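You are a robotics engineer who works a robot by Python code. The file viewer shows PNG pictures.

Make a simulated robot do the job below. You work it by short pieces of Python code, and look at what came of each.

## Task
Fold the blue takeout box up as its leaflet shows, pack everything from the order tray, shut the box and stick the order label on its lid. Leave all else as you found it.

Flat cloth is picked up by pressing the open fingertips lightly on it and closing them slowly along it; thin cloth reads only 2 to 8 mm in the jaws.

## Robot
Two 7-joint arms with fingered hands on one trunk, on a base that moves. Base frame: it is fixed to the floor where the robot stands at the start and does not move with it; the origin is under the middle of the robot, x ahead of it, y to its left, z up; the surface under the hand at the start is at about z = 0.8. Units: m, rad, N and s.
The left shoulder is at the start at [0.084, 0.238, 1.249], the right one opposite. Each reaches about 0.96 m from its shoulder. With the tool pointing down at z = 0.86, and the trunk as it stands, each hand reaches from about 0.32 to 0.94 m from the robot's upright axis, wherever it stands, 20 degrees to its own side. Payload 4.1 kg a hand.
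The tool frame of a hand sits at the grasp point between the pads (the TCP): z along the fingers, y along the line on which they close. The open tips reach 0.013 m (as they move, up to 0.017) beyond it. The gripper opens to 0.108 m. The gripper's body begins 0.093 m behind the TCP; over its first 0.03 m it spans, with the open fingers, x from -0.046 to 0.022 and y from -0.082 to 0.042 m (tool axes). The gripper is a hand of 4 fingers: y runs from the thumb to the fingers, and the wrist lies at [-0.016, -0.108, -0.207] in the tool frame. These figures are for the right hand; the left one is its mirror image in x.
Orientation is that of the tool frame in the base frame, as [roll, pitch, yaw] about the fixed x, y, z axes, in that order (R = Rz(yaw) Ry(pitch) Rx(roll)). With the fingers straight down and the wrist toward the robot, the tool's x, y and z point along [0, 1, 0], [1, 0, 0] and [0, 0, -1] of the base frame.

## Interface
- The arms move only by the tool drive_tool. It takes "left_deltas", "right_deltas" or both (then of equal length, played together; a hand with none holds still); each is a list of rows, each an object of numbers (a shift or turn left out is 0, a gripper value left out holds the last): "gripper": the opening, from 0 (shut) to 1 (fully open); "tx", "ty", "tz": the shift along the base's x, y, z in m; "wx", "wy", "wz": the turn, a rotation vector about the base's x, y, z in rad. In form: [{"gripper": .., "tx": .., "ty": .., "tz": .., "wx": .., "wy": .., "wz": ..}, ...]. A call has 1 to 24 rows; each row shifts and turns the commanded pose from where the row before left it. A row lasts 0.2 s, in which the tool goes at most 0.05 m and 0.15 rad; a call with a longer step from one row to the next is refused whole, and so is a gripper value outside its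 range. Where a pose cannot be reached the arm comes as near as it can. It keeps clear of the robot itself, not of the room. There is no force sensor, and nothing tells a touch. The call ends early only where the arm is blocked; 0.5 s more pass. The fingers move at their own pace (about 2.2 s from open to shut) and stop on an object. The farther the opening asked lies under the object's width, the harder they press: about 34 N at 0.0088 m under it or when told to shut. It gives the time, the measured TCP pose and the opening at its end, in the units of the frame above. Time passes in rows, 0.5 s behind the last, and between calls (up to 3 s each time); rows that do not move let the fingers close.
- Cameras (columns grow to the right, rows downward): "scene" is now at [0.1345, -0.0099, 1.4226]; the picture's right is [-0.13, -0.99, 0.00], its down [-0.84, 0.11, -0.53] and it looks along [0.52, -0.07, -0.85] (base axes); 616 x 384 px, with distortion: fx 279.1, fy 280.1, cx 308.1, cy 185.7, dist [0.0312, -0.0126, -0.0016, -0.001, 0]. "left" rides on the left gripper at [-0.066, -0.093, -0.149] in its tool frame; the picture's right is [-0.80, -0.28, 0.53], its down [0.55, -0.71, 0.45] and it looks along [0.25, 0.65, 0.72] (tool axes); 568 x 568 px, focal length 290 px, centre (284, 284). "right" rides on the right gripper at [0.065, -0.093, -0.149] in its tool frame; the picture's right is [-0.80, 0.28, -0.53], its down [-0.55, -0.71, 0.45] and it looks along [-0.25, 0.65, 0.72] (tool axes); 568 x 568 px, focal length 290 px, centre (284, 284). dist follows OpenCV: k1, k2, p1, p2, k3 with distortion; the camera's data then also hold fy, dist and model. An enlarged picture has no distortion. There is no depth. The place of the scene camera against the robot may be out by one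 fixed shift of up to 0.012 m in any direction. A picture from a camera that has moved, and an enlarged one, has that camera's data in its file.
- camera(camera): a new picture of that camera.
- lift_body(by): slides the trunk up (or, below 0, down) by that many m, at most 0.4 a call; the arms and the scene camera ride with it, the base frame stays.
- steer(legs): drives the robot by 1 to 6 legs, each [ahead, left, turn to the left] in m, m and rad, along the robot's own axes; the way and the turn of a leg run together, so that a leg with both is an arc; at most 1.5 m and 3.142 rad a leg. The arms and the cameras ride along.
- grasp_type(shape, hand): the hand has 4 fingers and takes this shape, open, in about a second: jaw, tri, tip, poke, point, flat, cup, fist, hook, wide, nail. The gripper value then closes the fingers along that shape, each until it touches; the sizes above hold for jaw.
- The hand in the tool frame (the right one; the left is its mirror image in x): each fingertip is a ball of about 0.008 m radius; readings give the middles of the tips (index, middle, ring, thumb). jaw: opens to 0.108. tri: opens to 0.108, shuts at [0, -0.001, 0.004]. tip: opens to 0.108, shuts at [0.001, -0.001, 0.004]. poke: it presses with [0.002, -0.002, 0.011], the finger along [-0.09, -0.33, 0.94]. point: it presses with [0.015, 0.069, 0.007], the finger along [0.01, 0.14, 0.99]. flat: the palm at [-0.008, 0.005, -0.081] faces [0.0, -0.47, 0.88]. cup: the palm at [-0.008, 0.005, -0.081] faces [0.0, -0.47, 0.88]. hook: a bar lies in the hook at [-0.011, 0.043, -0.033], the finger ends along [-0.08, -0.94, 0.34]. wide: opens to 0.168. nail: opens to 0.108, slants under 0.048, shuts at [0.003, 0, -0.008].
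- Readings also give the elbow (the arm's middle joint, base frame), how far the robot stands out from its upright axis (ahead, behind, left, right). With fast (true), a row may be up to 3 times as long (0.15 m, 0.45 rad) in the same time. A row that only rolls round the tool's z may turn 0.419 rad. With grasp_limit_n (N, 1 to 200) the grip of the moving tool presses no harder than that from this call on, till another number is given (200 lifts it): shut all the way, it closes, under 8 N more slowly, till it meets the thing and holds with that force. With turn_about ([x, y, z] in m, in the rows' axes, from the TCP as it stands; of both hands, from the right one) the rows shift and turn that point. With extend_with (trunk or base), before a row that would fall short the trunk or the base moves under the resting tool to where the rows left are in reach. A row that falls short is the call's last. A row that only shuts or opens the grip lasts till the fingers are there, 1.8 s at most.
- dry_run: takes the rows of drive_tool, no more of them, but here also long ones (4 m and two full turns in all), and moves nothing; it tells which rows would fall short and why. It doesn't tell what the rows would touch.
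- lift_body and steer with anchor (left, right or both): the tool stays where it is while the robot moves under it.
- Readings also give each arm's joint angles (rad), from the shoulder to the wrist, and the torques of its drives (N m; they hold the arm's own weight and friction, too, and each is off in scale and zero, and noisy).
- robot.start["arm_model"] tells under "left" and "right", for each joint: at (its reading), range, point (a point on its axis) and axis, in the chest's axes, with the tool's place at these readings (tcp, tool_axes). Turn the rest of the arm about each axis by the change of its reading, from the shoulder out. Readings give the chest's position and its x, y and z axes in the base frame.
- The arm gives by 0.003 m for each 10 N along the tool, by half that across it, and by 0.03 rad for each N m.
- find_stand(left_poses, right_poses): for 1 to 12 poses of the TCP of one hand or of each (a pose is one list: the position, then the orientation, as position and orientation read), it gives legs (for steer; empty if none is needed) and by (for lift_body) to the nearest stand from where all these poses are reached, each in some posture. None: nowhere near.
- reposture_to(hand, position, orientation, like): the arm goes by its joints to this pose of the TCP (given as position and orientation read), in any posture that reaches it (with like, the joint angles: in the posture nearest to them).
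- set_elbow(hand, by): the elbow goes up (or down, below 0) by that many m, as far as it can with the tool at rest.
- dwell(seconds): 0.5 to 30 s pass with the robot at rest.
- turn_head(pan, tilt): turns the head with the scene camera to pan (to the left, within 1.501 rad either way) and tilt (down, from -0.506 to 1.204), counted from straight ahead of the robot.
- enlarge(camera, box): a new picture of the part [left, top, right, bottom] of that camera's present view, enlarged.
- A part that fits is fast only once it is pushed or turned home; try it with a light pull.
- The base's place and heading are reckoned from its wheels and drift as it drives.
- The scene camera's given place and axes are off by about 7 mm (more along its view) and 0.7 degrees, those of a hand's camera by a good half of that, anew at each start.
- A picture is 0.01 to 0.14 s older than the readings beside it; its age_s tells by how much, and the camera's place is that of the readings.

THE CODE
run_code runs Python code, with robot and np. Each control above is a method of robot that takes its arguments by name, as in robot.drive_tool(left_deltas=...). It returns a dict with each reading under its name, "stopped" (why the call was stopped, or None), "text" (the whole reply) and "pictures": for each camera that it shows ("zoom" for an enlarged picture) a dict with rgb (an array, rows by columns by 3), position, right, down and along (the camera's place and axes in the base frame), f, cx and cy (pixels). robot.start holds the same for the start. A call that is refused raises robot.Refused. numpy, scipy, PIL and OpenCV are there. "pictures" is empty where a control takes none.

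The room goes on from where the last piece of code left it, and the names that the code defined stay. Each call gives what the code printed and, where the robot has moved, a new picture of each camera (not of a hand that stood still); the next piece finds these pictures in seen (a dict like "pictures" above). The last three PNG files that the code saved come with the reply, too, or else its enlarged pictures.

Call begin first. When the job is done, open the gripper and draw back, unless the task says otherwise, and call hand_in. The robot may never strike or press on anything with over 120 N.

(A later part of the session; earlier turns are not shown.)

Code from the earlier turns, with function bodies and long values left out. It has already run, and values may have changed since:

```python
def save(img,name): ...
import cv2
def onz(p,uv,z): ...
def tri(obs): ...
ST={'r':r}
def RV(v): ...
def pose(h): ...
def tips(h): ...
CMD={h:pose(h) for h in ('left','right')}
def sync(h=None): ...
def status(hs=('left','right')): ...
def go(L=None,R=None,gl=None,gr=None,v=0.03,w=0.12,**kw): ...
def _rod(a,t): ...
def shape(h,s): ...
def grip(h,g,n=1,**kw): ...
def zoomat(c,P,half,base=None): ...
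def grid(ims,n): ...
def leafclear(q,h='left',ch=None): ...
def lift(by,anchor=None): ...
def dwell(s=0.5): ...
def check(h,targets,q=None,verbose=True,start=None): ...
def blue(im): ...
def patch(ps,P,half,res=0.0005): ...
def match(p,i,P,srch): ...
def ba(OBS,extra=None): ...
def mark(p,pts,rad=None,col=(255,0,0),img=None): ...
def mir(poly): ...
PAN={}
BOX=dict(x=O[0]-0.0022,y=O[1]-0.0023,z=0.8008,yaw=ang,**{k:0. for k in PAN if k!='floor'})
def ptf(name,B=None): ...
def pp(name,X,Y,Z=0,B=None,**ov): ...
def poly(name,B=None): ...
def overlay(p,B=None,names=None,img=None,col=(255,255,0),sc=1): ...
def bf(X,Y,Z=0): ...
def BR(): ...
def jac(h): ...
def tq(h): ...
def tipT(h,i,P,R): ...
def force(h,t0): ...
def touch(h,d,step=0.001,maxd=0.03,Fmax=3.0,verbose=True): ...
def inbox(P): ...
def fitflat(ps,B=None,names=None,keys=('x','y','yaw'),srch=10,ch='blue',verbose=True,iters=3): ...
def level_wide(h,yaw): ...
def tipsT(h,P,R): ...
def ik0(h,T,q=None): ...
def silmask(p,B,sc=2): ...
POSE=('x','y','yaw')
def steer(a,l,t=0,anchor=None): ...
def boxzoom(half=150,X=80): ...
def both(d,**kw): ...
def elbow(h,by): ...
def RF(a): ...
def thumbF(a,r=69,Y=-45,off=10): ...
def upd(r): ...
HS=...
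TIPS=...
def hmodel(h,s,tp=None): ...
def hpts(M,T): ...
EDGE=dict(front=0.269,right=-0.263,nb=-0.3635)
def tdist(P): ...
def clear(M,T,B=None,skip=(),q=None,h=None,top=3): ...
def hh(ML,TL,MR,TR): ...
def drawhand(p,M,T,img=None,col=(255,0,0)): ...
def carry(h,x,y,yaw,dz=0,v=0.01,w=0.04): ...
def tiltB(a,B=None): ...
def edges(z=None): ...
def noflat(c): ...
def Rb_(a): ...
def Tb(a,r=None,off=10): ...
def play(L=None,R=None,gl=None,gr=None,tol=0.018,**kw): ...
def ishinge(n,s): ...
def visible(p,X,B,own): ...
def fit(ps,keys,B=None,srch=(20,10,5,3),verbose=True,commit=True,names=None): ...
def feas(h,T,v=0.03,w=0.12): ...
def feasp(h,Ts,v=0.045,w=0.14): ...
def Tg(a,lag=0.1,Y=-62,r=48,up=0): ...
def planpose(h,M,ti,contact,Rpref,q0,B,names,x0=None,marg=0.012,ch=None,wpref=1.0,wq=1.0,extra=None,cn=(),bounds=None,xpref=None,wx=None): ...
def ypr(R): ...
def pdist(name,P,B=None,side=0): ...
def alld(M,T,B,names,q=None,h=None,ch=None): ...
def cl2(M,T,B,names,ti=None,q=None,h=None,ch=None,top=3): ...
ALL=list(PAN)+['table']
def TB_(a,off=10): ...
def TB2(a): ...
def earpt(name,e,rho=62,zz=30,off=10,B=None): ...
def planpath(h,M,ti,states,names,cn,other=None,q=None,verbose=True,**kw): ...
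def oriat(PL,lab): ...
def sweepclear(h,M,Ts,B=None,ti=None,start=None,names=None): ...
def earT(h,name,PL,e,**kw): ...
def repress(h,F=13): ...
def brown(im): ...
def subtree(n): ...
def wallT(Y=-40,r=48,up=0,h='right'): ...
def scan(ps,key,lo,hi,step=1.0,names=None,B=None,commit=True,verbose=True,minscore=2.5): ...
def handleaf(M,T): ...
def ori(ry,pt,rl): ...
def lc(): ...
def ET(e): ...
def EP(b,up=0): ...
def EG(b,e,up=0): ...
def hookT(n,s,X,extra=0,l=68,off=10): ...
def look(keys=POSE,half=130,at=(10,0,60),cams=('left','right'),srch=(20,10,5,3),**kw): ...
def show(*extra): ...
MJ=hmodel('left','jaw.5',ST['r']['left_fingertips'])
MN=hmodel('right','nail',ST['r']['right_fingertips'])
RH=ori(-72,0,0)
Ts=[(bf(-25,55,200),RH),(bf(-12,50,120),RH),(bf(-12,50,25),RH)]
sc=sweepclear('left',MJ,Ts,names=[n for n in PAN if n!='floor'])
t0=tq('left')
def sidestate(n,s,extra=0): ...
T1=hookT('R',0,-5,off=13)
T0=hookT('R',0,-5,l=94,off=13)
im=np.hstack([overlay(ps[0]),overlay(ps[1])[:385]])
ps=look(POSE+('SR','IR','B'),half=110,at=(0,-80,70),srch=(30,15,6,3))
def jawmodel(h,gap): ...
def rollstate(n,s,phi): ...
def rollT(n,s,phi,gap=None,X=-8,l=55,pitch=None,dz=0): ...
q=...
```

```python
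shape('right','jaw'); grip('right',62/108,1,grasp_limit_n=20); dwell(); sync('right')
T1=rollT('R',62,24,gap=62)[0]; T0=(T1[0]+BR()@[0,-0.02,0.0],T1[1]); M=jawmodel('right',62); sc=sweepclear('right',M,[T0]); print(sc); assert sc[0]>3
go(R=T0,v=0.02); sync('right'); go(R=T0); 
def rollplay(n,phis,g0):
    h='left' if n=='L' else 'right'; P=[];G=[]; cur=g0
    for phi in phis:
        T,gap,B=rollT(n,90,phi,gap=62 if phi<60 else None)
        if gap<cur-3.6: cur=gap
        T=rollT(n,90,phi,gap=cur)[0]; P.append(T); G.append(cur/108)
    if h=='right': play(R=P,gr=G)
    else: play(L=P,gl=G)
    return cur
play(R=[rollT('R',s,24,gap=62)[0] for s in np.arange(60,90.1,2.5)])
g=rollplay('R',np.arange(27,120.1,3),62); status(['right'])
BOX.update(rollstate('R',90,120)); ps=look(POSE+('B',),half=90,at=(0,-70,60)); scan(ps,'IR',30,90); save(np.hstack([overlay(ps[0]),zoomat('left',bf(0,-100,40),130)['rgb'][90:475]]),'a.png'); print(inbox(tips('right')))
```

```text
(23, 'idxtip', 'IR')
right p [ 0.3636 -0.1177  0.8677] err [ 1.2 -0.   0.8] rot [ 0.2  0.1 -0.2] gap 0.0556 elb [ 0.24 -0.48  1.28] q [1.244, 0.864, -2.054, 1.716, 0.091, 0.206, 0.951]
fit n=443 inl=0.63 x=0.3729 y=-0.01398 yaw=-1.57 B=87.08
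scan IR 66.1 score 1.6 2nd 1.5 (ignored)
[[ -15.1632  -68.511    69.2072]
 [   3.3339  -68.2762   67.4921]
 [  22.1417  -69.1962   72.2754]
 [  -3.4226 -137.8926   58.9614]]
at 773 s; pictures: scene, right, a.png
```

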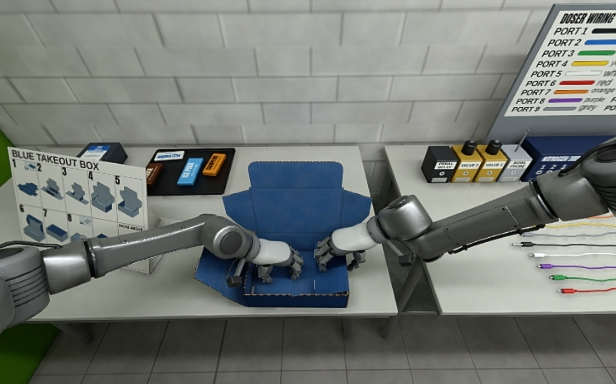

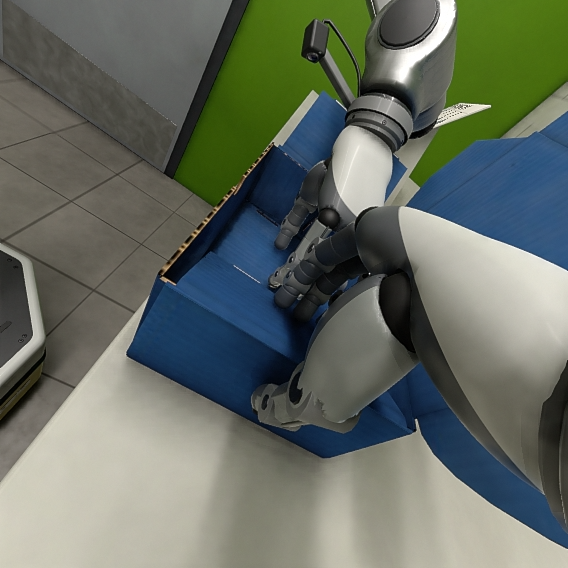

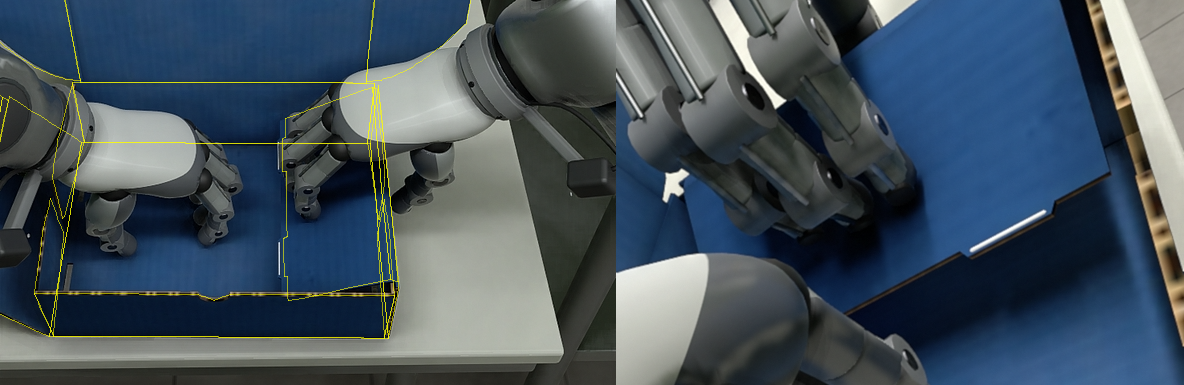

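```python
g=rollplay('R',np.arange(121.5,165.1,1.5),g); status(['right']); print(g,inbox(tips('right')))
BOX.update(rollstate('R',90,165)); ps=look(POSE+('B',),half=70,at=(0,-90,40)); save(np.hstack([overlay(ps[0]),zoomat('left',bf(-20,-110,15),80)['rgb'][90:475]]),'a.png')
```

```text
right p [ 0.361  -0.1294  0.8391] err [-0.8  1.6  0.5] rot [0.  0.2 0.2] gap 0.025 elb [ 0.27 -0.45  1.29] q [1.342, 0.78, -2.208, 1.693, 0.101, 0.131, 1.019]
25.0582474277782 [[ -17.8955  -95.0313   33.8483]
 [   1.0048  -94.7748   34.0728]
 [  18.825   -95.5241   38.5011]
 [  -9.6725 -133.2081   35.9932]]
fit n=337 inl=0.68 x=0.3729 y=-0.0121 yaw=-1.712 B=86.91
at 780 s; pictures: scene, right, a.png
```

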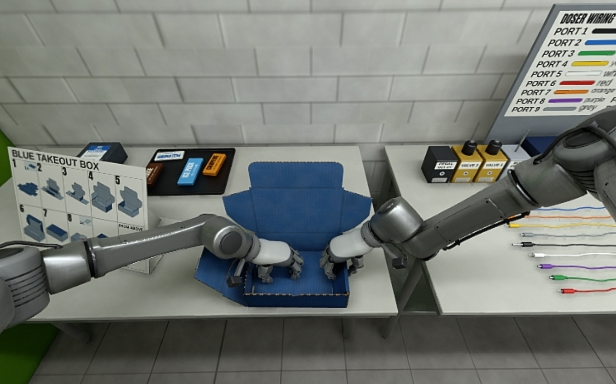

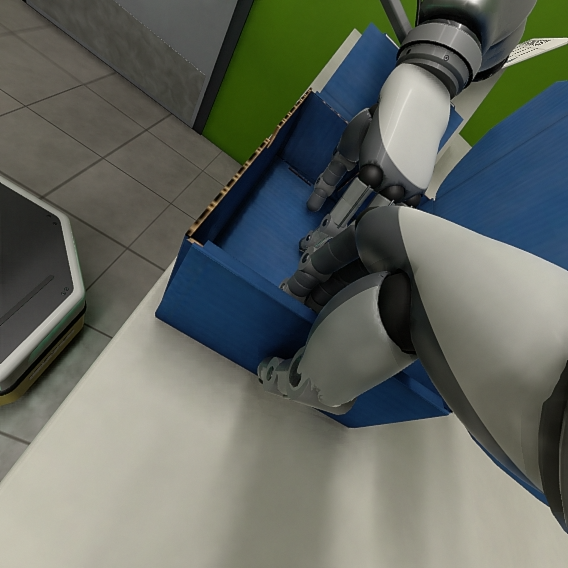

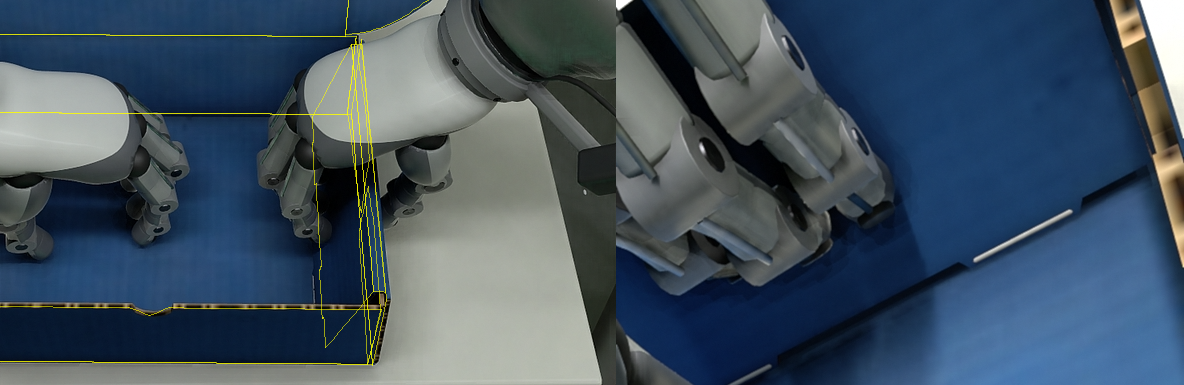

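```python
ims=[]
def rollgap(n,gap,zt=33,X=-8,shift=0):
    sg=1 if n=='L' else -1
    return (bf(X,sg*(126.7+1.6-gap/2+shift),zt+4),ori(-sg*90,0,0))
for gap in (20,15,10.5,6):
    go(R=rollgap('R',gap,shift=0.5),gr=gap/108); dwell(0.6)
    print(gap,ST['r']['right_finger_gap'],np.round(inbox(tips('right'))[:,1:].T,1).tolist())
    ims.append(cv2.resize(zoomat('left',bf(-40,-115,5),48)['rgb'],(400,400))[50:350])
save(grid(ims,2),'a.png')
```

```text
20 0.0221 [[-98.6, -96.9, -99.9, -133.6], [34.1, 34.1, 37.4, 36.4]]
15 0.021 [[-99.2, -97.6, -98.9, -134.0], [34.3, 34.1, 38.1, 36.0]]
10.5 0.0208 [[-101.6, -100.0, -101.3, -134.5], [33.8, 33.6, 36.8, 35.3]]
6 0.0211 [[-102.8, -101.2, -102.6, -135.8], [34.3, 34.1, 37.2, 35.7]]
at 785 s; pictures: scene, right, a.png
```

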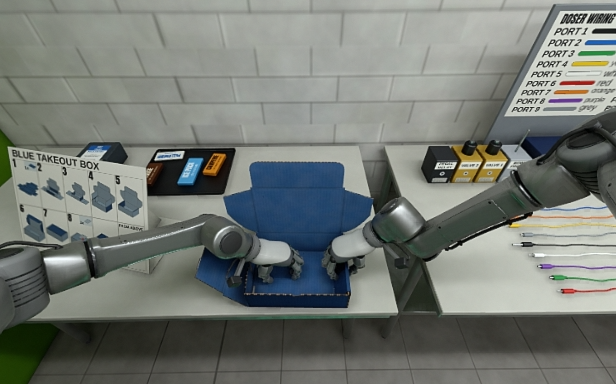

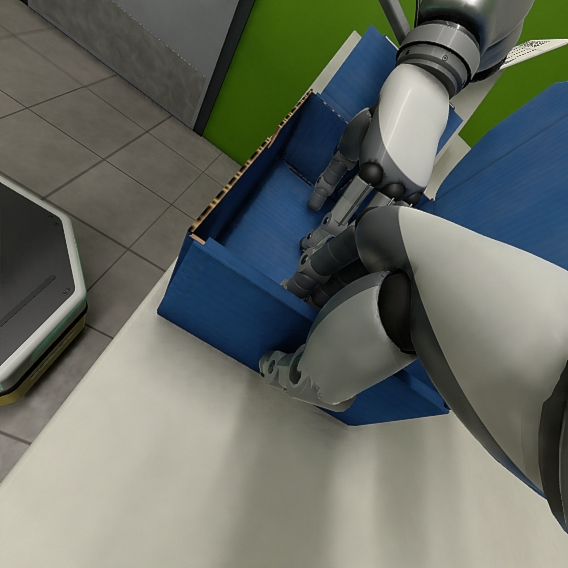

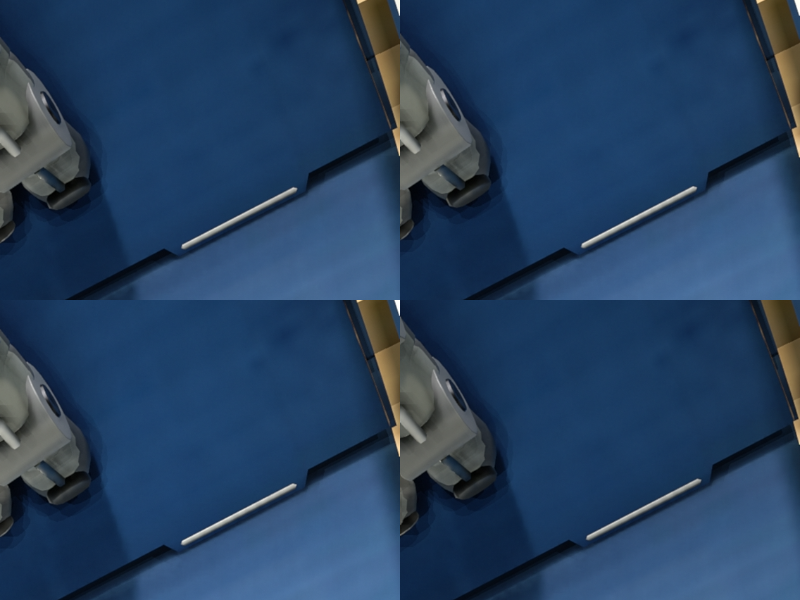

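```python
ps=look(POSE+('B',),half=70,at=(0,-90,40)); 
a=zoomat('right',bf(-80,-123,80),48); b=zoomat('left',bf(-70,-120,80),70); c=zoomat('scene',bf(-50,-115,50),50); d=zoomat('scene',bf(60,-120,80),50)
BOX.update(rollstate('R',90,167))
save(np.vstack([np.hstack([a['rgb'],b['rgb']]),np.hstack([c['rgb'][:,24:592],d['rgb'][:,24:592]])]),'a.png')
lz=zoomat('left',bf(-40,-115,5),48); print(np.round(inbox(onz(lz,[(587-400)*1.42,(538-300+50)*1.42],0.8008+0.0012)),1),np.round(inbox(onz(lz,[(700-400)*1.42,(481-300+50)*1.42],0.8008+0.0012)),1))
```

```text
fit n=381 inl=0.70 x=0.3725 y=-0.01523 yaw=-1.659 B=86.82
[-32.4 -95.4   1.2] [-58.2 -95.    1.2]
at 786 s; pictures: scene, a.png
```

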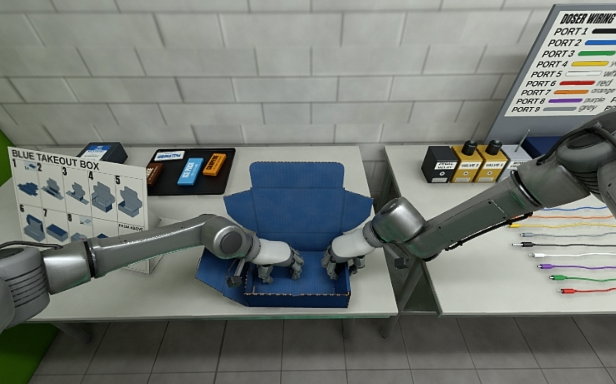

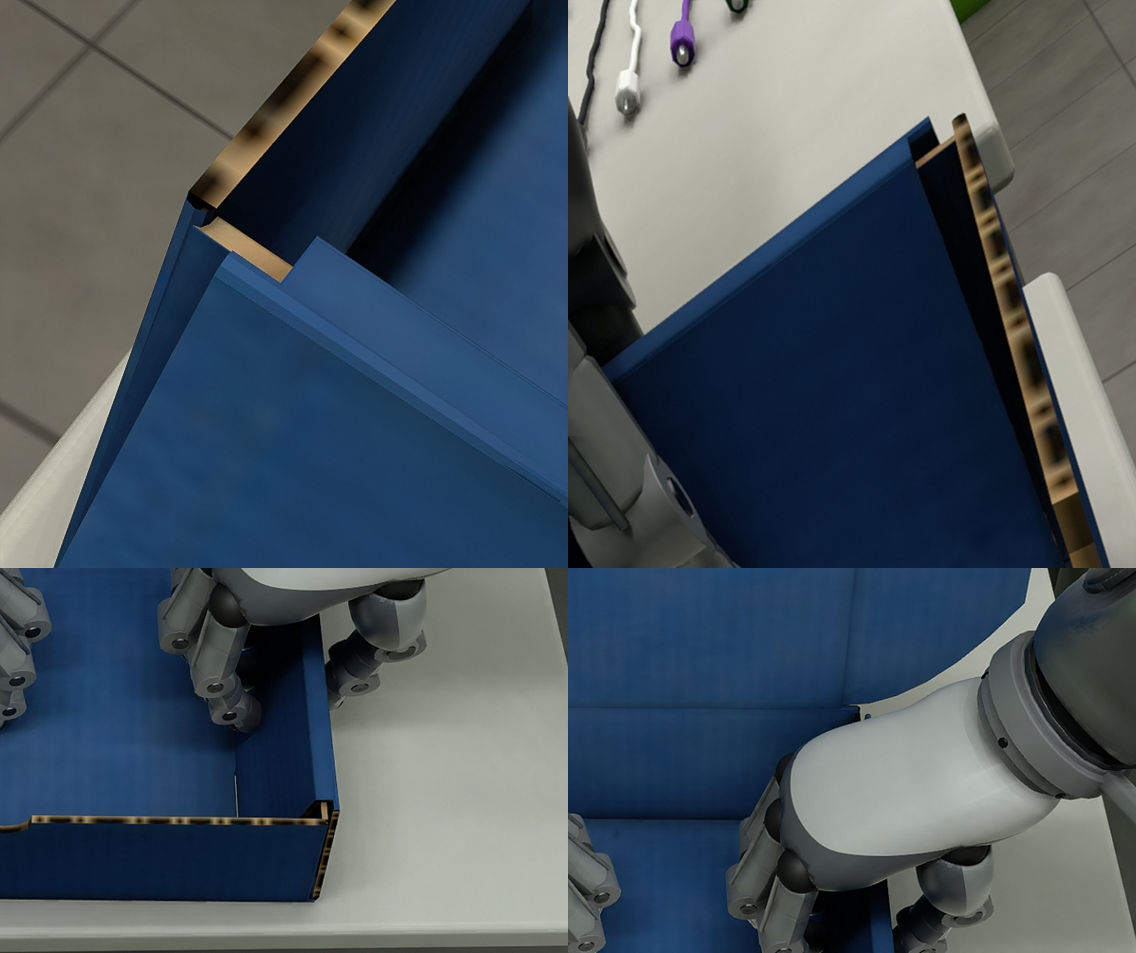

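```python
print(tri([(lz,((587-400)*1.42,(538-300+50)*1.42)),(c,(260,209))])[0]@np.eye(3), inbox(tri([(lz,((587-400)*1.42,(538-300+50)*1.42)),(c,(260,209))])[0]))
def pivot(h,P,dR,shift=(0,0,0)):
    p,R=CMD[h]; return (P+dR@(p-P)+np.array(shift),dR@R)
ims=[]
for k in range(4):
    th=tips('right')[3]+(CMD['right'][0]-pose('right')[0])
    go(R=pivot('right',th,RV(BR()@[np.radians(3),0,0]))); dwell(0.6)
    print(k,ST['r']['right_finger_gap'],np.round(inbox(tips('right'))[:,1:].T,1).tolist())
    ims.append(cv2.resize(zoomat('left',bf(-40,-115,5),48)['rgb'],(400,400))[50:350])
    if ST['r']['right_finger_gap']<0.012: break
save(np.hstack(ims[-2:]),'a.png')
```

```text
[ 0.3381 -0.111   0.8013] [-31.6459 -96.7382   0.4509]
0 0.0204 [[-101.8, -101.3, -101.9, -132.6], [34.6, 34.5, 38.8, 34.6]]
1 0.0192 [[-101.7, -101.2, -101.7, -131.5], [35.6, 35.6, 40.6, 35.0]]
2 0.0165 [[-107.3, -105.4, -106.1, -133.4], [36.1, 36.3, 40.9, 34.4]]
3 0.0135 [[-108.1, -106.3, -106.5, -132.9], [35.7, 36.0, 41.1, 32.3]]
at 792 s; pictures: scene, right, a.png
```

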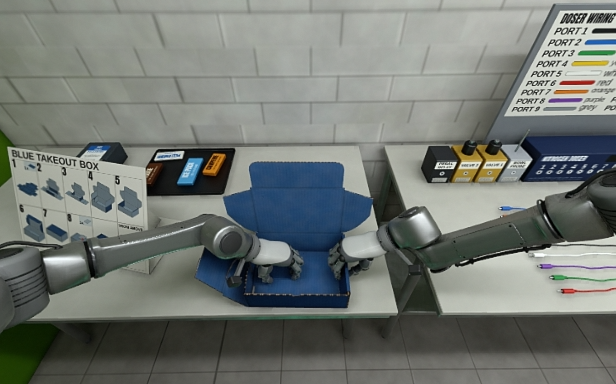

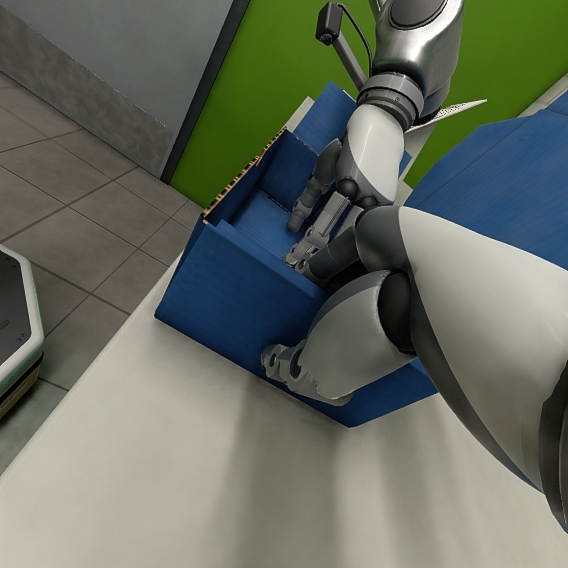

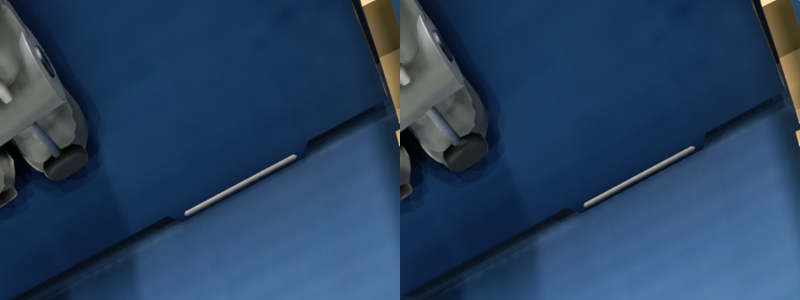

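```python
def tabpos(n='R',c='left'):
    sg=1 if n=='L' else -1; lz=zoomat(c,bf(-44,sg*112,5),48); im=lz['rgb'].astype(int)
    m=(im.min(2)>110)&(np.abs(im[...,0]-im[...,2])<35); vv,uu=np.nonzero(m)
    if len(uu):
        P=inbox(onz(lz,np.c_[uu,vv],0.8008+0.001).reshape(-1,3)); k=(np.abs(P[:,0]+44)<12)&(sg*P[:,1]>85)&(sg*P[:,1]<128)
        print('tab px',k.sum(),np.round(np.median(P[k],0),1) if k.any() else None)
    return cv2.resize(lz['rgb'],(400,400))[50:350]
ims=[tabpos()]
grip('right',0.0,3,grasp_limit_n=24); dwell(0.6); print(ST['r']['right_finger_gap'],np.round(inbox(tips('right'))[:,1:].T,1).tolist()); ims.append(tabpos())
th=tips('right')[3]+(CMD['right'][0]-pose('right')[0]); go(R=pivot('right',th,RV(BR()@[np.radians(2.5),0,0]))); dwell(0.6)
print(ST['r']['right_finger_gap'],np.round(inbox(tips('right'))[:,1:].T,1).tolist()); ims.append(tabpos())
save(np.hstack(ims),'a.png'); look(POSE+('B',),half=70,at=(0,-90,40))
```

```text
tab px 627 [ -44.  -107.2    1. ]
0.0094 [[-112.4, -111.1, -111.7, -131.0], [35.3, 36.4, 41.9, 33.3]]
tab px 279 [ -43.3 -113.7    1. ]
0.0097 [[-110.7, -110.7, -110.1, -131.0], [36.9, 36.3, 41.9, 34.2]]
tab px 379 [ -44.2 -113.4    1. ]
fit n=406 inl=0.76 x=0.3724 y=-0.01387 yaw=-1.786 B=87.06
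at 795 s; pictures: scene, right, a.png
```

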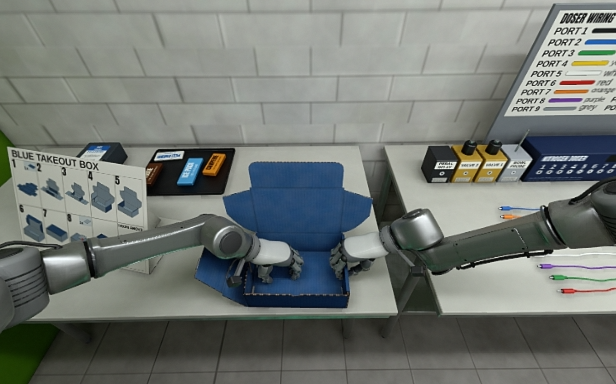

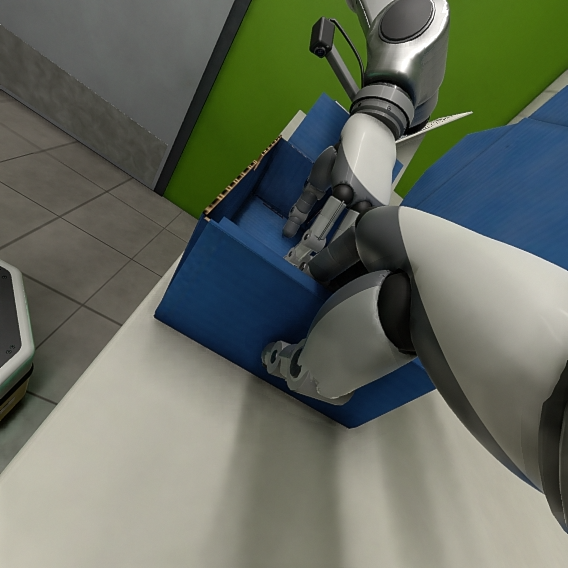

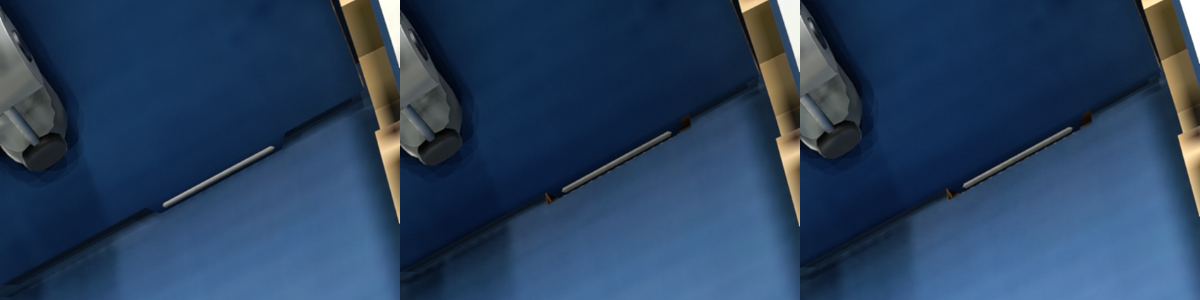

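```python
ims=[]
th=tips('right')[3]+(CMD['right'][0]-pose('right')[0]); go(R=pivot('right',th,RV(BR()@[np.radians(-8),0,0])),w=0.04); dwell(0.6)
print(ST['r']['right_finger_gap'],np.round(inbox(tips('right'))[:,1:].T,1).tolist()); ims.append(tabpos())
grip('right',15/108,2); dwell(0.6); print(ST['r']['right_finger_gap']); ims.append(tabpos())
grip('right',30/108,2); dwell(0.6); print(ST['r']['right_finger_gap'],np.round(inbox(tips('right'))[:,1:].T,1).tolist()); ims.append(tabpos())
BOX.update(rollstate('R',90,180)); ps=look(POSE+('B','SR'),half=70,at=(0,-90,40))
save(np.vstack([np.hstack(ims),np.hstack([ps[0]['rgb'][:,:600],zoomat('left',bf(0,-115,25),110)['rgb'][90:475,:568],np.zeros((385,32,3),np.uint8)])]),'a.png')
```

```text
0.0093 [[-112.6, -112.4, -112.0, -132.0], [35.4, 37.1, 41.2, 35.8]]
tab px 319 [ -43.4 -114.7    1. ]
0.0145
tab px 302 [ -43.2 -113.     1. ]
0.0295 [[-100.9, -100.1, -100.3, -145.6], [37.5, 37.1, 40.9, 34.3]]
tab px 246 [ -43.1 -113.     1. ]
fit n=379 inl=0.65 x=0.3726 y=-0.01271 yaw=-1.667 B=87.52 SR=87.96
at 801 s; pictures: scene, right, a.png
```

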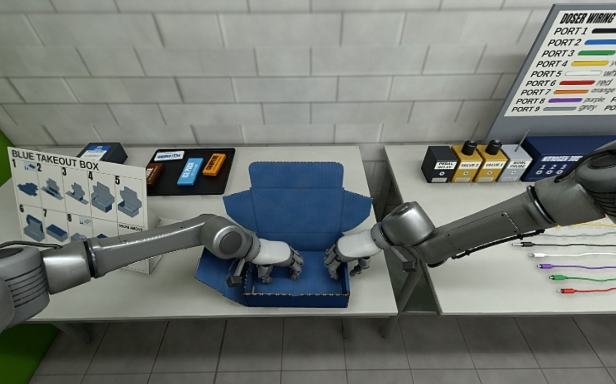

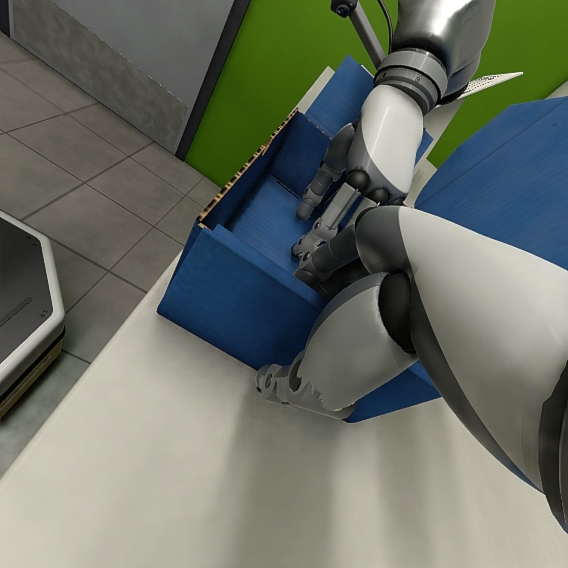

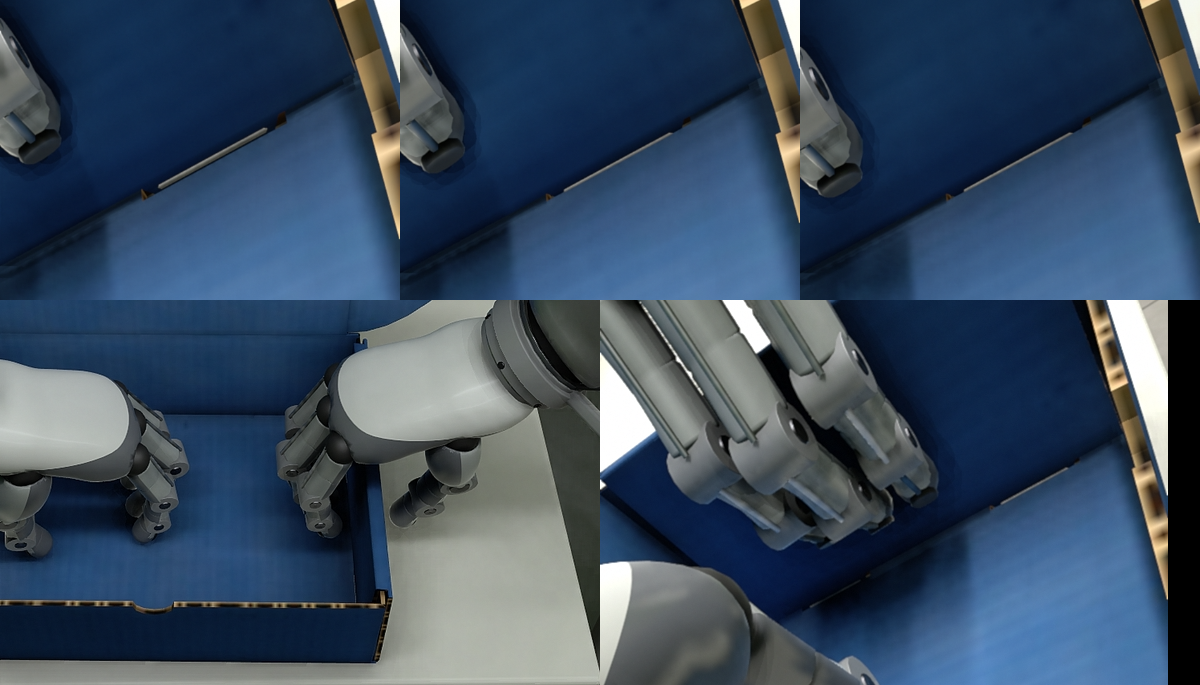

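```python
BOX.update(SR=89,spR=90,IR=90,eFR=89.5,eBR=89.5)
grip('right',0.42); go(R=(bf(-12,-122,130),ori(85,0,0)),v=0.015)
go(L=CMD['left'][0]+BR()@[-0.012,0,0.11],v=0.02); go(L=CMD['left'][0]+BR()@[-0.03,0.01,0.08]); go(L=(bf(-110,280,200),ori(-65,-25,0))); lc()
grip('right',0.5); dwell(); sync(); MJR=hmodel('right','jaw.5',ST['r']['right_fingertips'])
ps=look(POSE+('B','SL','SR'),half=110); scan(ps,'F',75,100,0.5); scan(ps,'IL',-15,30)
for k in ('eFL','eBL'): scan(ps,k,70,110)
im=overlay(ps[0]); save(np.hstack([im,ps[0]['rgb']]),'a.png')
RH=ori(76,0,0); Ts=[(bf(-12,-45,130),RH),(bf(-12,-45,25),RH)]; sc=sweepclear('right',MJR,Ts,names=[n for n in PAN if n!='floor']); print(sc); assert sc[0]>5
go(R=Ts[0]); go(R=bf(-12,-45,22),v=0.025); t0=tq('right'); print(touch('right',[0,0,-1],step=0.0015,Fmax=13,verbose=False),force('right',t0))
def rollT(n,s,phi,gap=None,X=-8,l=55,pitch=None,dz=0):
    sg=1 if n=='L' else -1; B=rollstate(n,s,phi)
    Pf=pp('I'+n,X,sg*(216.8+l),-9.6,B)
    pt=np.interp(phi,[20,60,90,120,150,180],[48,42,25,9,0,0]) if pitch is None else pitch
    if gap is None:
        dY=126.7+9.8-sg*inbox(Pf)[1]; gap=min(dY/np.cos(np.radians(pt))-16,62)
    R=ori(-sg*np.interp(s+phi,[60,105,140],[65,78,90]),-pt,0)
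    return (Pf-R@np.array([0,(gap/2+8)/1000,0.004])+[0,0,dz/1000],R),gap,B
q=np.array(ST['r']['left_joint angles'])
for s,phi in ((46,5),(52,5),(70,10),(90,20),(90,45),(90,60),(90,90),(90,120),(90,150),(90,180)):
    T,gap,B=rollT('L',s,phi,gap=62 if phi<60 else None); M=jawmodel('left',gap); q,ep,er,P=ik0('left',T,q)
    print(s,phi,round(gap,1),np.round(q,1),cl2(M,T,B,ALL,None,q,'left',top=3),hh(M,T,MJR,pose('right'))[0],round(leafclear(q),3))
```

```text
leaf 0.225
fit n=1022 inl=0.76 x=0.3741 y=-0.01563 yaw=-1.715 B=87.44 SL=52.18 SR=89.81
scan F 86.8 score 34.4 2nd 10.6 
scan IL 2.5 score 8.6 2nd 2.0 
scan eFL 88.0 score 3.1 2nd 2.6 
scan eBL 85.9 score 6.6 2nd 1.8 
(16, 'th1', 'IR')
True [  2.5327   1.2965 -16.3166]
46 5 62 [ 0.1  0.8 -0.5  1.3 -0.5  1.   1. ] [(-4, 'idx2', 'IL'), (38, 'thumbtip', 'table'), (44, 'idxtip', 'spL')] 211 0.088
52 5 62 [ 0.1  0.8 -0.5  1.3 -0.5  1.   1.1] [(-3, 'idxtip', 'IL'), (45, 'idxtip', 'spL'), (48, 'thumbtip', 'table')] 203 0.092
70 10 62 [ 0.1  0.8 -0.6  1.4 -0.6  1.   1.1] [(-3, 'idxtip', 'IL'), (46, 'idxtip', 'spL'), (53, 'idxtip', 'SL')] 169 0.09
90 20 62 [ 0.3  0.8 -0.7  1.4 -0.6  1.   1.2] [(-1, 'idxtip', 'IL'), (33, 'thumbtip', 'SL'), (33, 'thumbtip', 'spL')] 114 0.078
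90 45 62 [ 0.4  0.7 -0.8  1.3 -0.7  1.1  1.2] [(0, 'idxtip', 'IL'), (13, 'thumbtip', 'SL'), (13, 'thumbtip', 'spL')] 90 0.058
90 60 59.2 [ 0.4  0.7 -0.8  1.3 -0.7  1.1  1.2] [(0, 'idxtip', 'IL'), (1, 'thumbtip', 'SL'), (4, 'thumbtip', 'spL')] 76 0.061
90 90 60.6 [ 0.5  0.8 -1.   1.4 -0.9  0.9  1.5] [(0, 'idxtip', 'IL'), (1, 'thumbtip', 'SL'), (2, 'thumbtip', 'eFL')] 57 0.102
90 120 52.7 [ 0.7  0.9 -1.1  1.4 -1.2  0.8  1.8] [(0, 'idxtip', 'IL'), (0, 'thumbtip', 'SL'), (1, 'thumbtip', 'eFL')] 47 0.144
90 150 35.9 [ 0.8  0.9 -1.3  1.4 -1.3  0.8  1.9] [(0, 'midtip', 'IL'), (0, 'thumbtip', 'SL'), (1, 'thumbtip', 'eFL')] 47 0.158
90 180 9.9 [ 0.8  0.9 -1.3  1.4 -1.3  0.8  1.9] [(0, 'ringtip', 'IL'), (0, 'thumbtip', 'SL'), (0, 'thumbtip', 'eFL')] 64 0.147
at 819 s; pictures: scene, right, left, a.png
```

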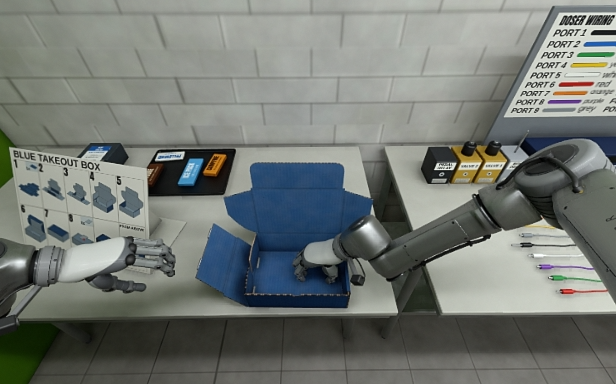

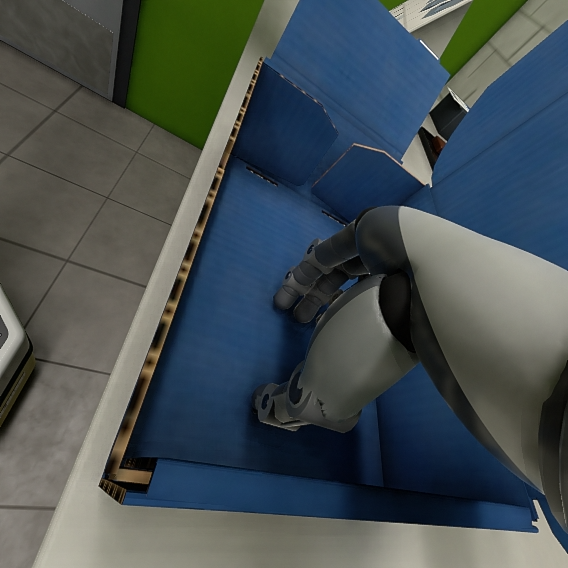

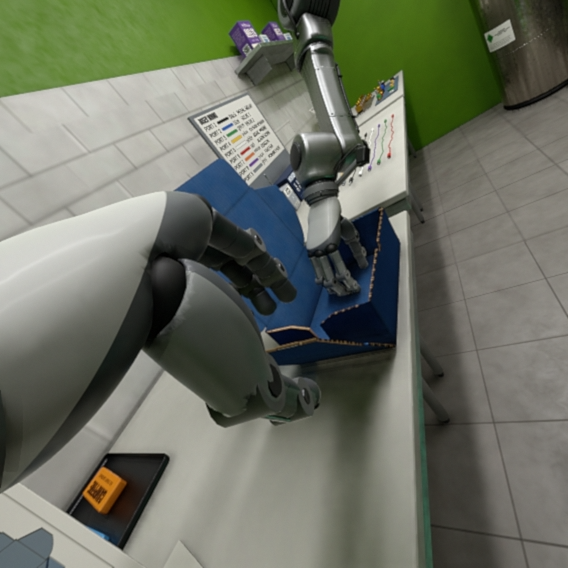

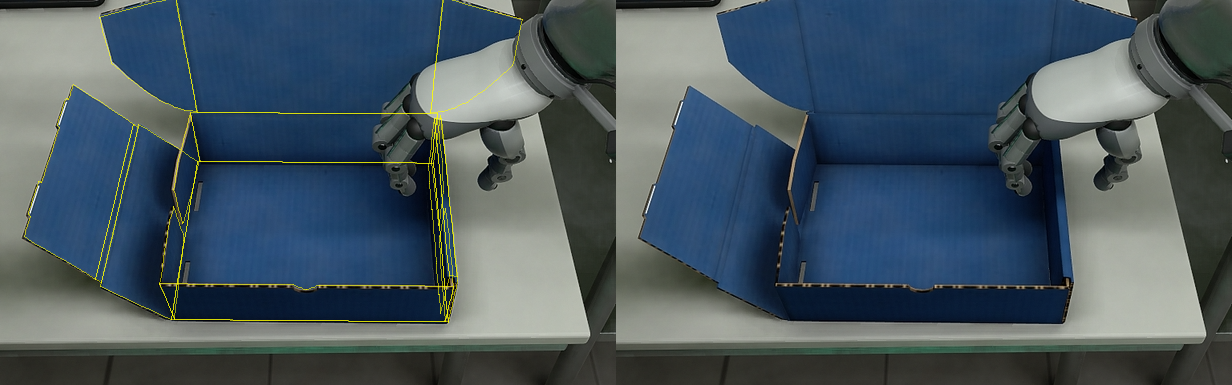

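```python
grip('left',62/108,1,grasp_limit_n=20); dwell(); sync('left')
T1=rollT('L',47,5,gap=62)[0]; T0=(T1[0]+BR()@[-0.01,0.02,0.0],T1[1]); Tu=(T0[0]+BR()@[-0.02,0.03,0.06],T1[1]); M=jawmodel('left',62); sc=sweepclear('left',M,[Tu,T0]); print(sc); assert sc[0]>3
ck=check('left',[Tu,T0]); assert min(c[2] for c in ck)>0.04
go(L=Tu); lc(); go(L=T0,v=0.02); lc(); sync('left'); go(L=T1,v=0.01)
play(L=[rollT('L',s,np.interp(s,[52,90],[5,22]),gap=62)[0] for s in np.arange(48,90.1,2)]); lc()
g=rollplay('L',np.arange(24,61,3),62); lc(); g=rollplay('L',np.arange(63,120.1,3),g); status(['left'])
BOX.update(rollstate('L',90,120)); ps=look(POSE+('B',),half=90,at=(0,70,60)); im=np.hstack([overlay(ps[0]),zoomat('right',bf(0,100,40),130)['rgb'][90:475]])
save(im,'a.png'); print(inbox(tips('left')))
```

```text
(24, 'idxtip', 'IL')
left [0.333 0.291 0.938] q [-0.02  0.95 -0.42  1.43 -0.46  1.05  1.11] ep,er,leaf,arms [0.    0.    0.133 0.325] elb [-0.06  0.51  1.09]
left [0.352 0.261 0.878] q [ 0.06  0.83 -0.51  1.27 -0.48  1.06  1.03] ep,er,leaf,arms [0.    0.    0.094 0.293] elb [-0.03  0.48  1.06]
leaf 0.136
leaf 0.099
leaf 0.079
leaf 0.062
left p [0.37   0.0895 0.8673] err [0.7 1.1 0.4] rot [ 0.1  0.1 -0.1] gap 0.0541 elb [0.16 0.45 1.15] q [0.698, 0.866, -1.124, 1.454, -1.185, 0.822, 1.784]
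fit n=482 inl=0.64 x=0.3729 y=-0.01465 yaw=-1.787 B=87.09
[[-13.8694  70.1272  67.7502]
 [  3.6353  68.0596  67.8388]
 [ 20.5357  71.5521  71.8237]
 [ -3.8364 137.5547  58.003 ]]
at 838 s; pictures: scene, left, a.png
```

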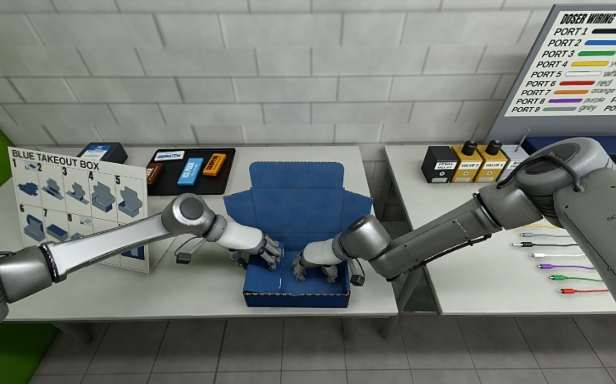

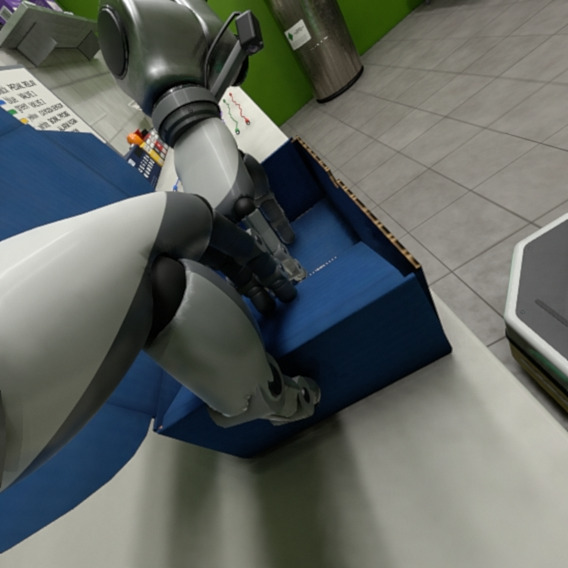

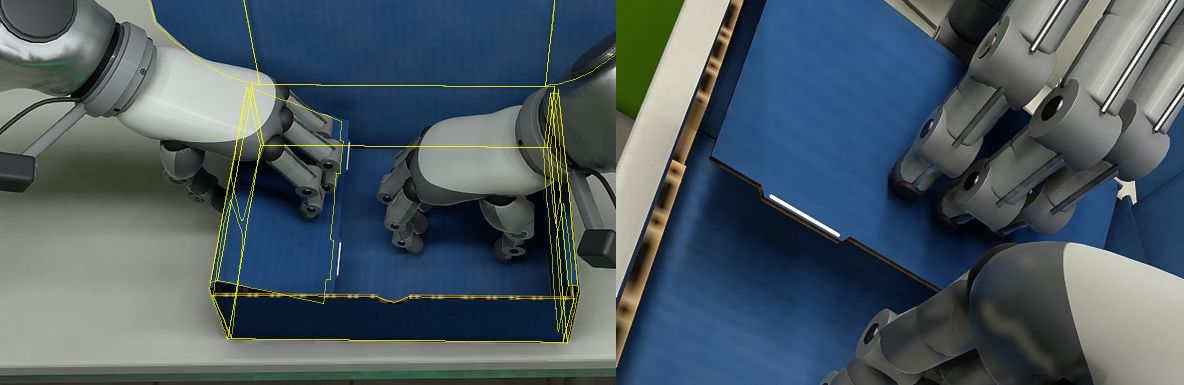

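```python
g=rollplay('L',np.arange(121.5,160.1,1.5),g); print(g,inbox(tips('left'))[:,1:].T)
ims=[]
go(L=rollgap('L',21,zt=36,shift=0.5),gl=15/108); dwell(0.6); print(ST['r']['left_finger_gap']); ims.append(tabpos('L','right'))
grip('left',0.0,2,grasp_limit_n=22)
for k in range(6):
    gap=ST['r']['left_finger_gap']*1000; t=inbox(tips('left')); print(k,round(gap,1),np.round(t[:,1:].T,1).tolist())
    if gap<10.2: break
    th=tips('left')[3]+(CMD['left'][0]-pose('left')[0])
    sh=np.clip(133-t[3,1],-2,3)/1000
    go(L=pivot('left',th,RV(BR()@[np.radians(-3),0,0]),BR()@[0,sh,0])); dwell(0.6)
ims.append(tabpos('L','right'))
save(np.hstack(ims),'a.png')
```

```text
28.86376621853036 [[ 97.982   97.1287  98.3899 133.3599]
 [ 37.0566  37.4003  41.6496  38.5741]]
0.0226
tab px 1007 [-44.6  95.7   1. ]
0 22.7 [[99.7, 99.2, 99.1, 134.1], [37.2, 38.6, 41.1, 38.8]]
1 22.3 [[99.3, 98.8, 99.4, 133.8], [36.5, 37.9, 40.6, 36.7]]
2 21.5 [[101.4, 101.7, 102.7, 135.5], [39.7, 40.9, 43.1, 38.1]]
3 21.6 [[102.9, 102.6, 102.1, 134.9], [40.3, 40.1, 43.6, 35.5]]
4 21.0 [[102.3, 102.0, 101.7, 134.1], [41.6, 42.1, 44.8, 35.0]]
5 21.5 [[100.8, 99.9, 101.1, 131.6], [42.7, 44.2, 46.9, 35.5]]
tab px 960 [-44.5  95.4   1. ]
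at 854 s; pictures: scene, right, left, a.png
```

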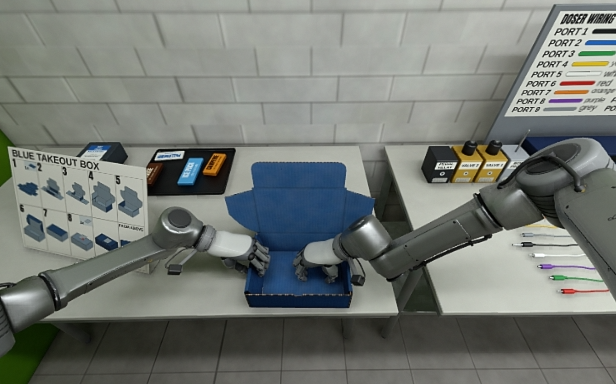

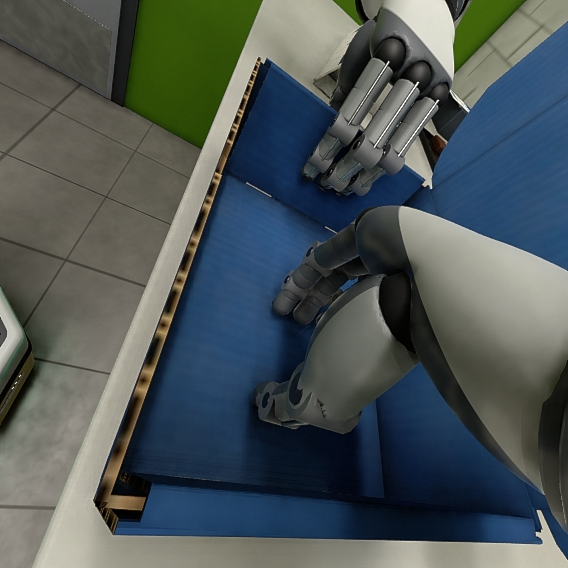

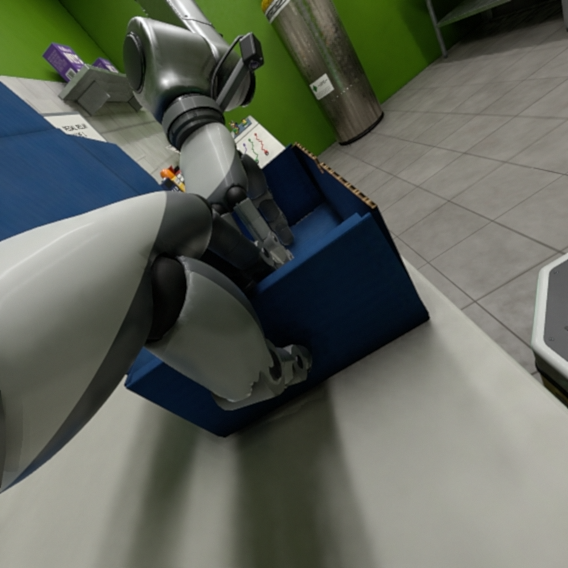

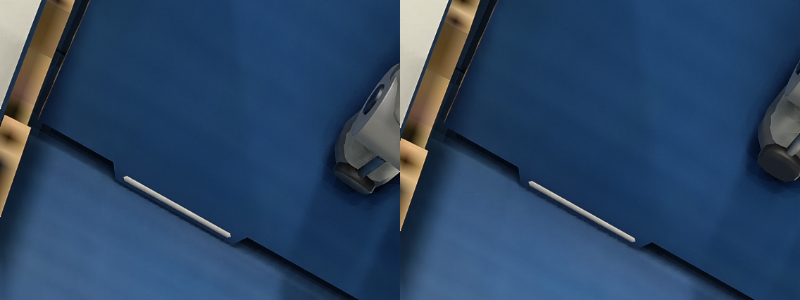

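```python
grip('left',27/108,2,grasp_limit_n=22); look(POSE+('B',),half=90,at=(0,70,60))
go(L=rollgap('L',27,zt=34,shift=0.0),w=0.05); go(L=rollgap('L',31,zt=17,shift=0.0),gl=31/108,v=0.004); dwell(0.5)
print(ST['r']['left_finger_gap'],np.round(inbox(tips('left'))[:,1:].T,1).tolist()); ims=[tabpos('L','right')]
go(L=rollgap('L',25,zt=17,shift=0.5),gl=0.0,grasp_limit_n=28); dwell(0.8)
for k in range(7):
    gap=ST['r']['left_finger_gap']*1000; t=inbox(tips('left')); print(k,round(gap,1),np.round(t[:,1:].T,1).tolist())
    if gap<10.2 or k==6: break
    th=tips('left')[3]+(CMD['left'][0]-pose('left')[0])
    sh=np.clip(133.5-t[3,1],-1,3)/1000
    go(L=pivot('left',th,RV(BR()@[np.radians(-2.5),0,0]),BR()@[0,sh,0.0003])); dwell(0.5)
ims.append(tabpos('L','right'))
save(np.hstack(ims),'a.png')
```

```text
fit n=467 inl=0.55 x=0.3724 y=-0.01779 yaw=-1.637 B=87.13
0.0304 [[91.9, 89.6, 91.8, 136.4], [17.0, 15.7, 20.0, 16.9]]
tab px 1127 [-44.4  94.8   1. ]
0 17.9 [[107.3, 107.3, 106.9, 132.1], [15.5, 16.4, 19.2, 16.8]]
1 10.1 [[111.2, 109.5, 110.0, 130.2], [16.3, 17.2, 20.6, 19.1]]
tab px 310 [-44.5 112.    1. ]
at 864 s; pictures: scene, left, a.png
```

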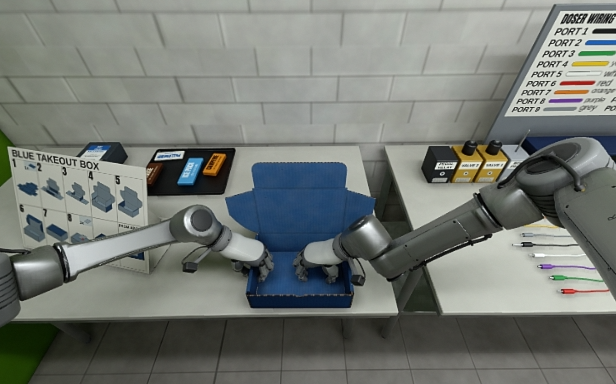

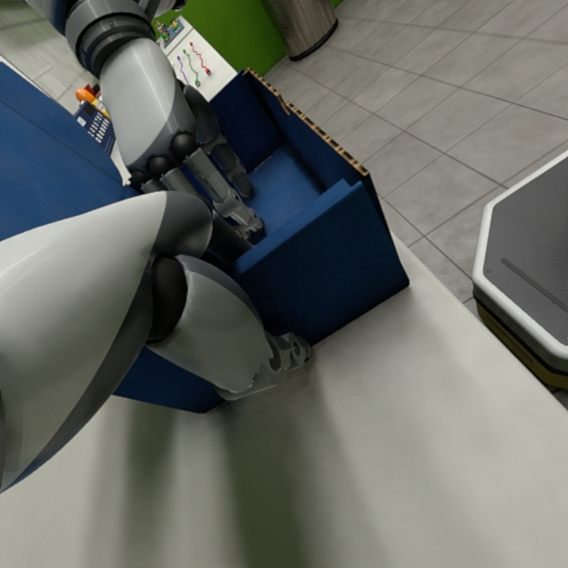

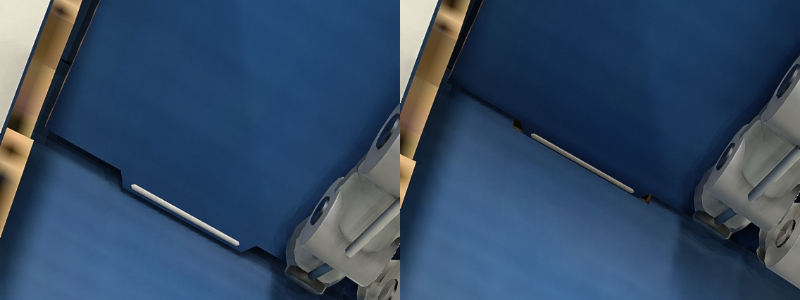

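```python
th=tips('left')[3]+(CMD['left'][0]-pose('left')[0]); go(L=pivot('left',th,RV(BR()@[np.radians(4),0,0])),w=0.04); dwell(0.5)
grip('left',15/108,2); grip('left',0.42,2); BOX.update(rollstate('L',89.5,180)); BOX.update(eFL=89.5,eBL=89.5,spL=90,IL=90)
look(POSE+('B',),half=90,at=(0,70,60))
go(L=(bf(-12,122,130),ori(-85,0,0)),v=0.015); go(R=CMD['right'][0]+BR()@[-0.012,0,0.11],v=0.02)
go(L=(bf(-60,160,170),ori(-70,0,0)),R=(bf(-60,-150,170),ori(70,0,0))); lc()
ps=look(POSE+('B','SL','SR'),half=90); scan(ps,'F',75,100,0.5)
ims=[cv2.resize(zoomat(c,bf(X,Y,3),48)['rgb'],(300,300)) for c,Y in (('right',118),('left',-118)) for X in (-44,44)]
save(np.vstack([np.hstack([ps[0]['rgb'][:,:600],overlay(ps[0])[:,:600]]),np.hstack(ims)]),'a.png')
```

```text
fit n=380 inl=0.58 x=0.3715 y=-0.01823 yaw=-1.068 B=86.22
leaf 0.234
fit n=905 inl=0.87 x=0.3724 y=-0.02036 yaw=-1.156 B=87.34 SL=90.29 SR=88.23
scan F 87.0 score 34.1 2nd 0.9
at 874 s; pictures: scene, right, left, a.png
```

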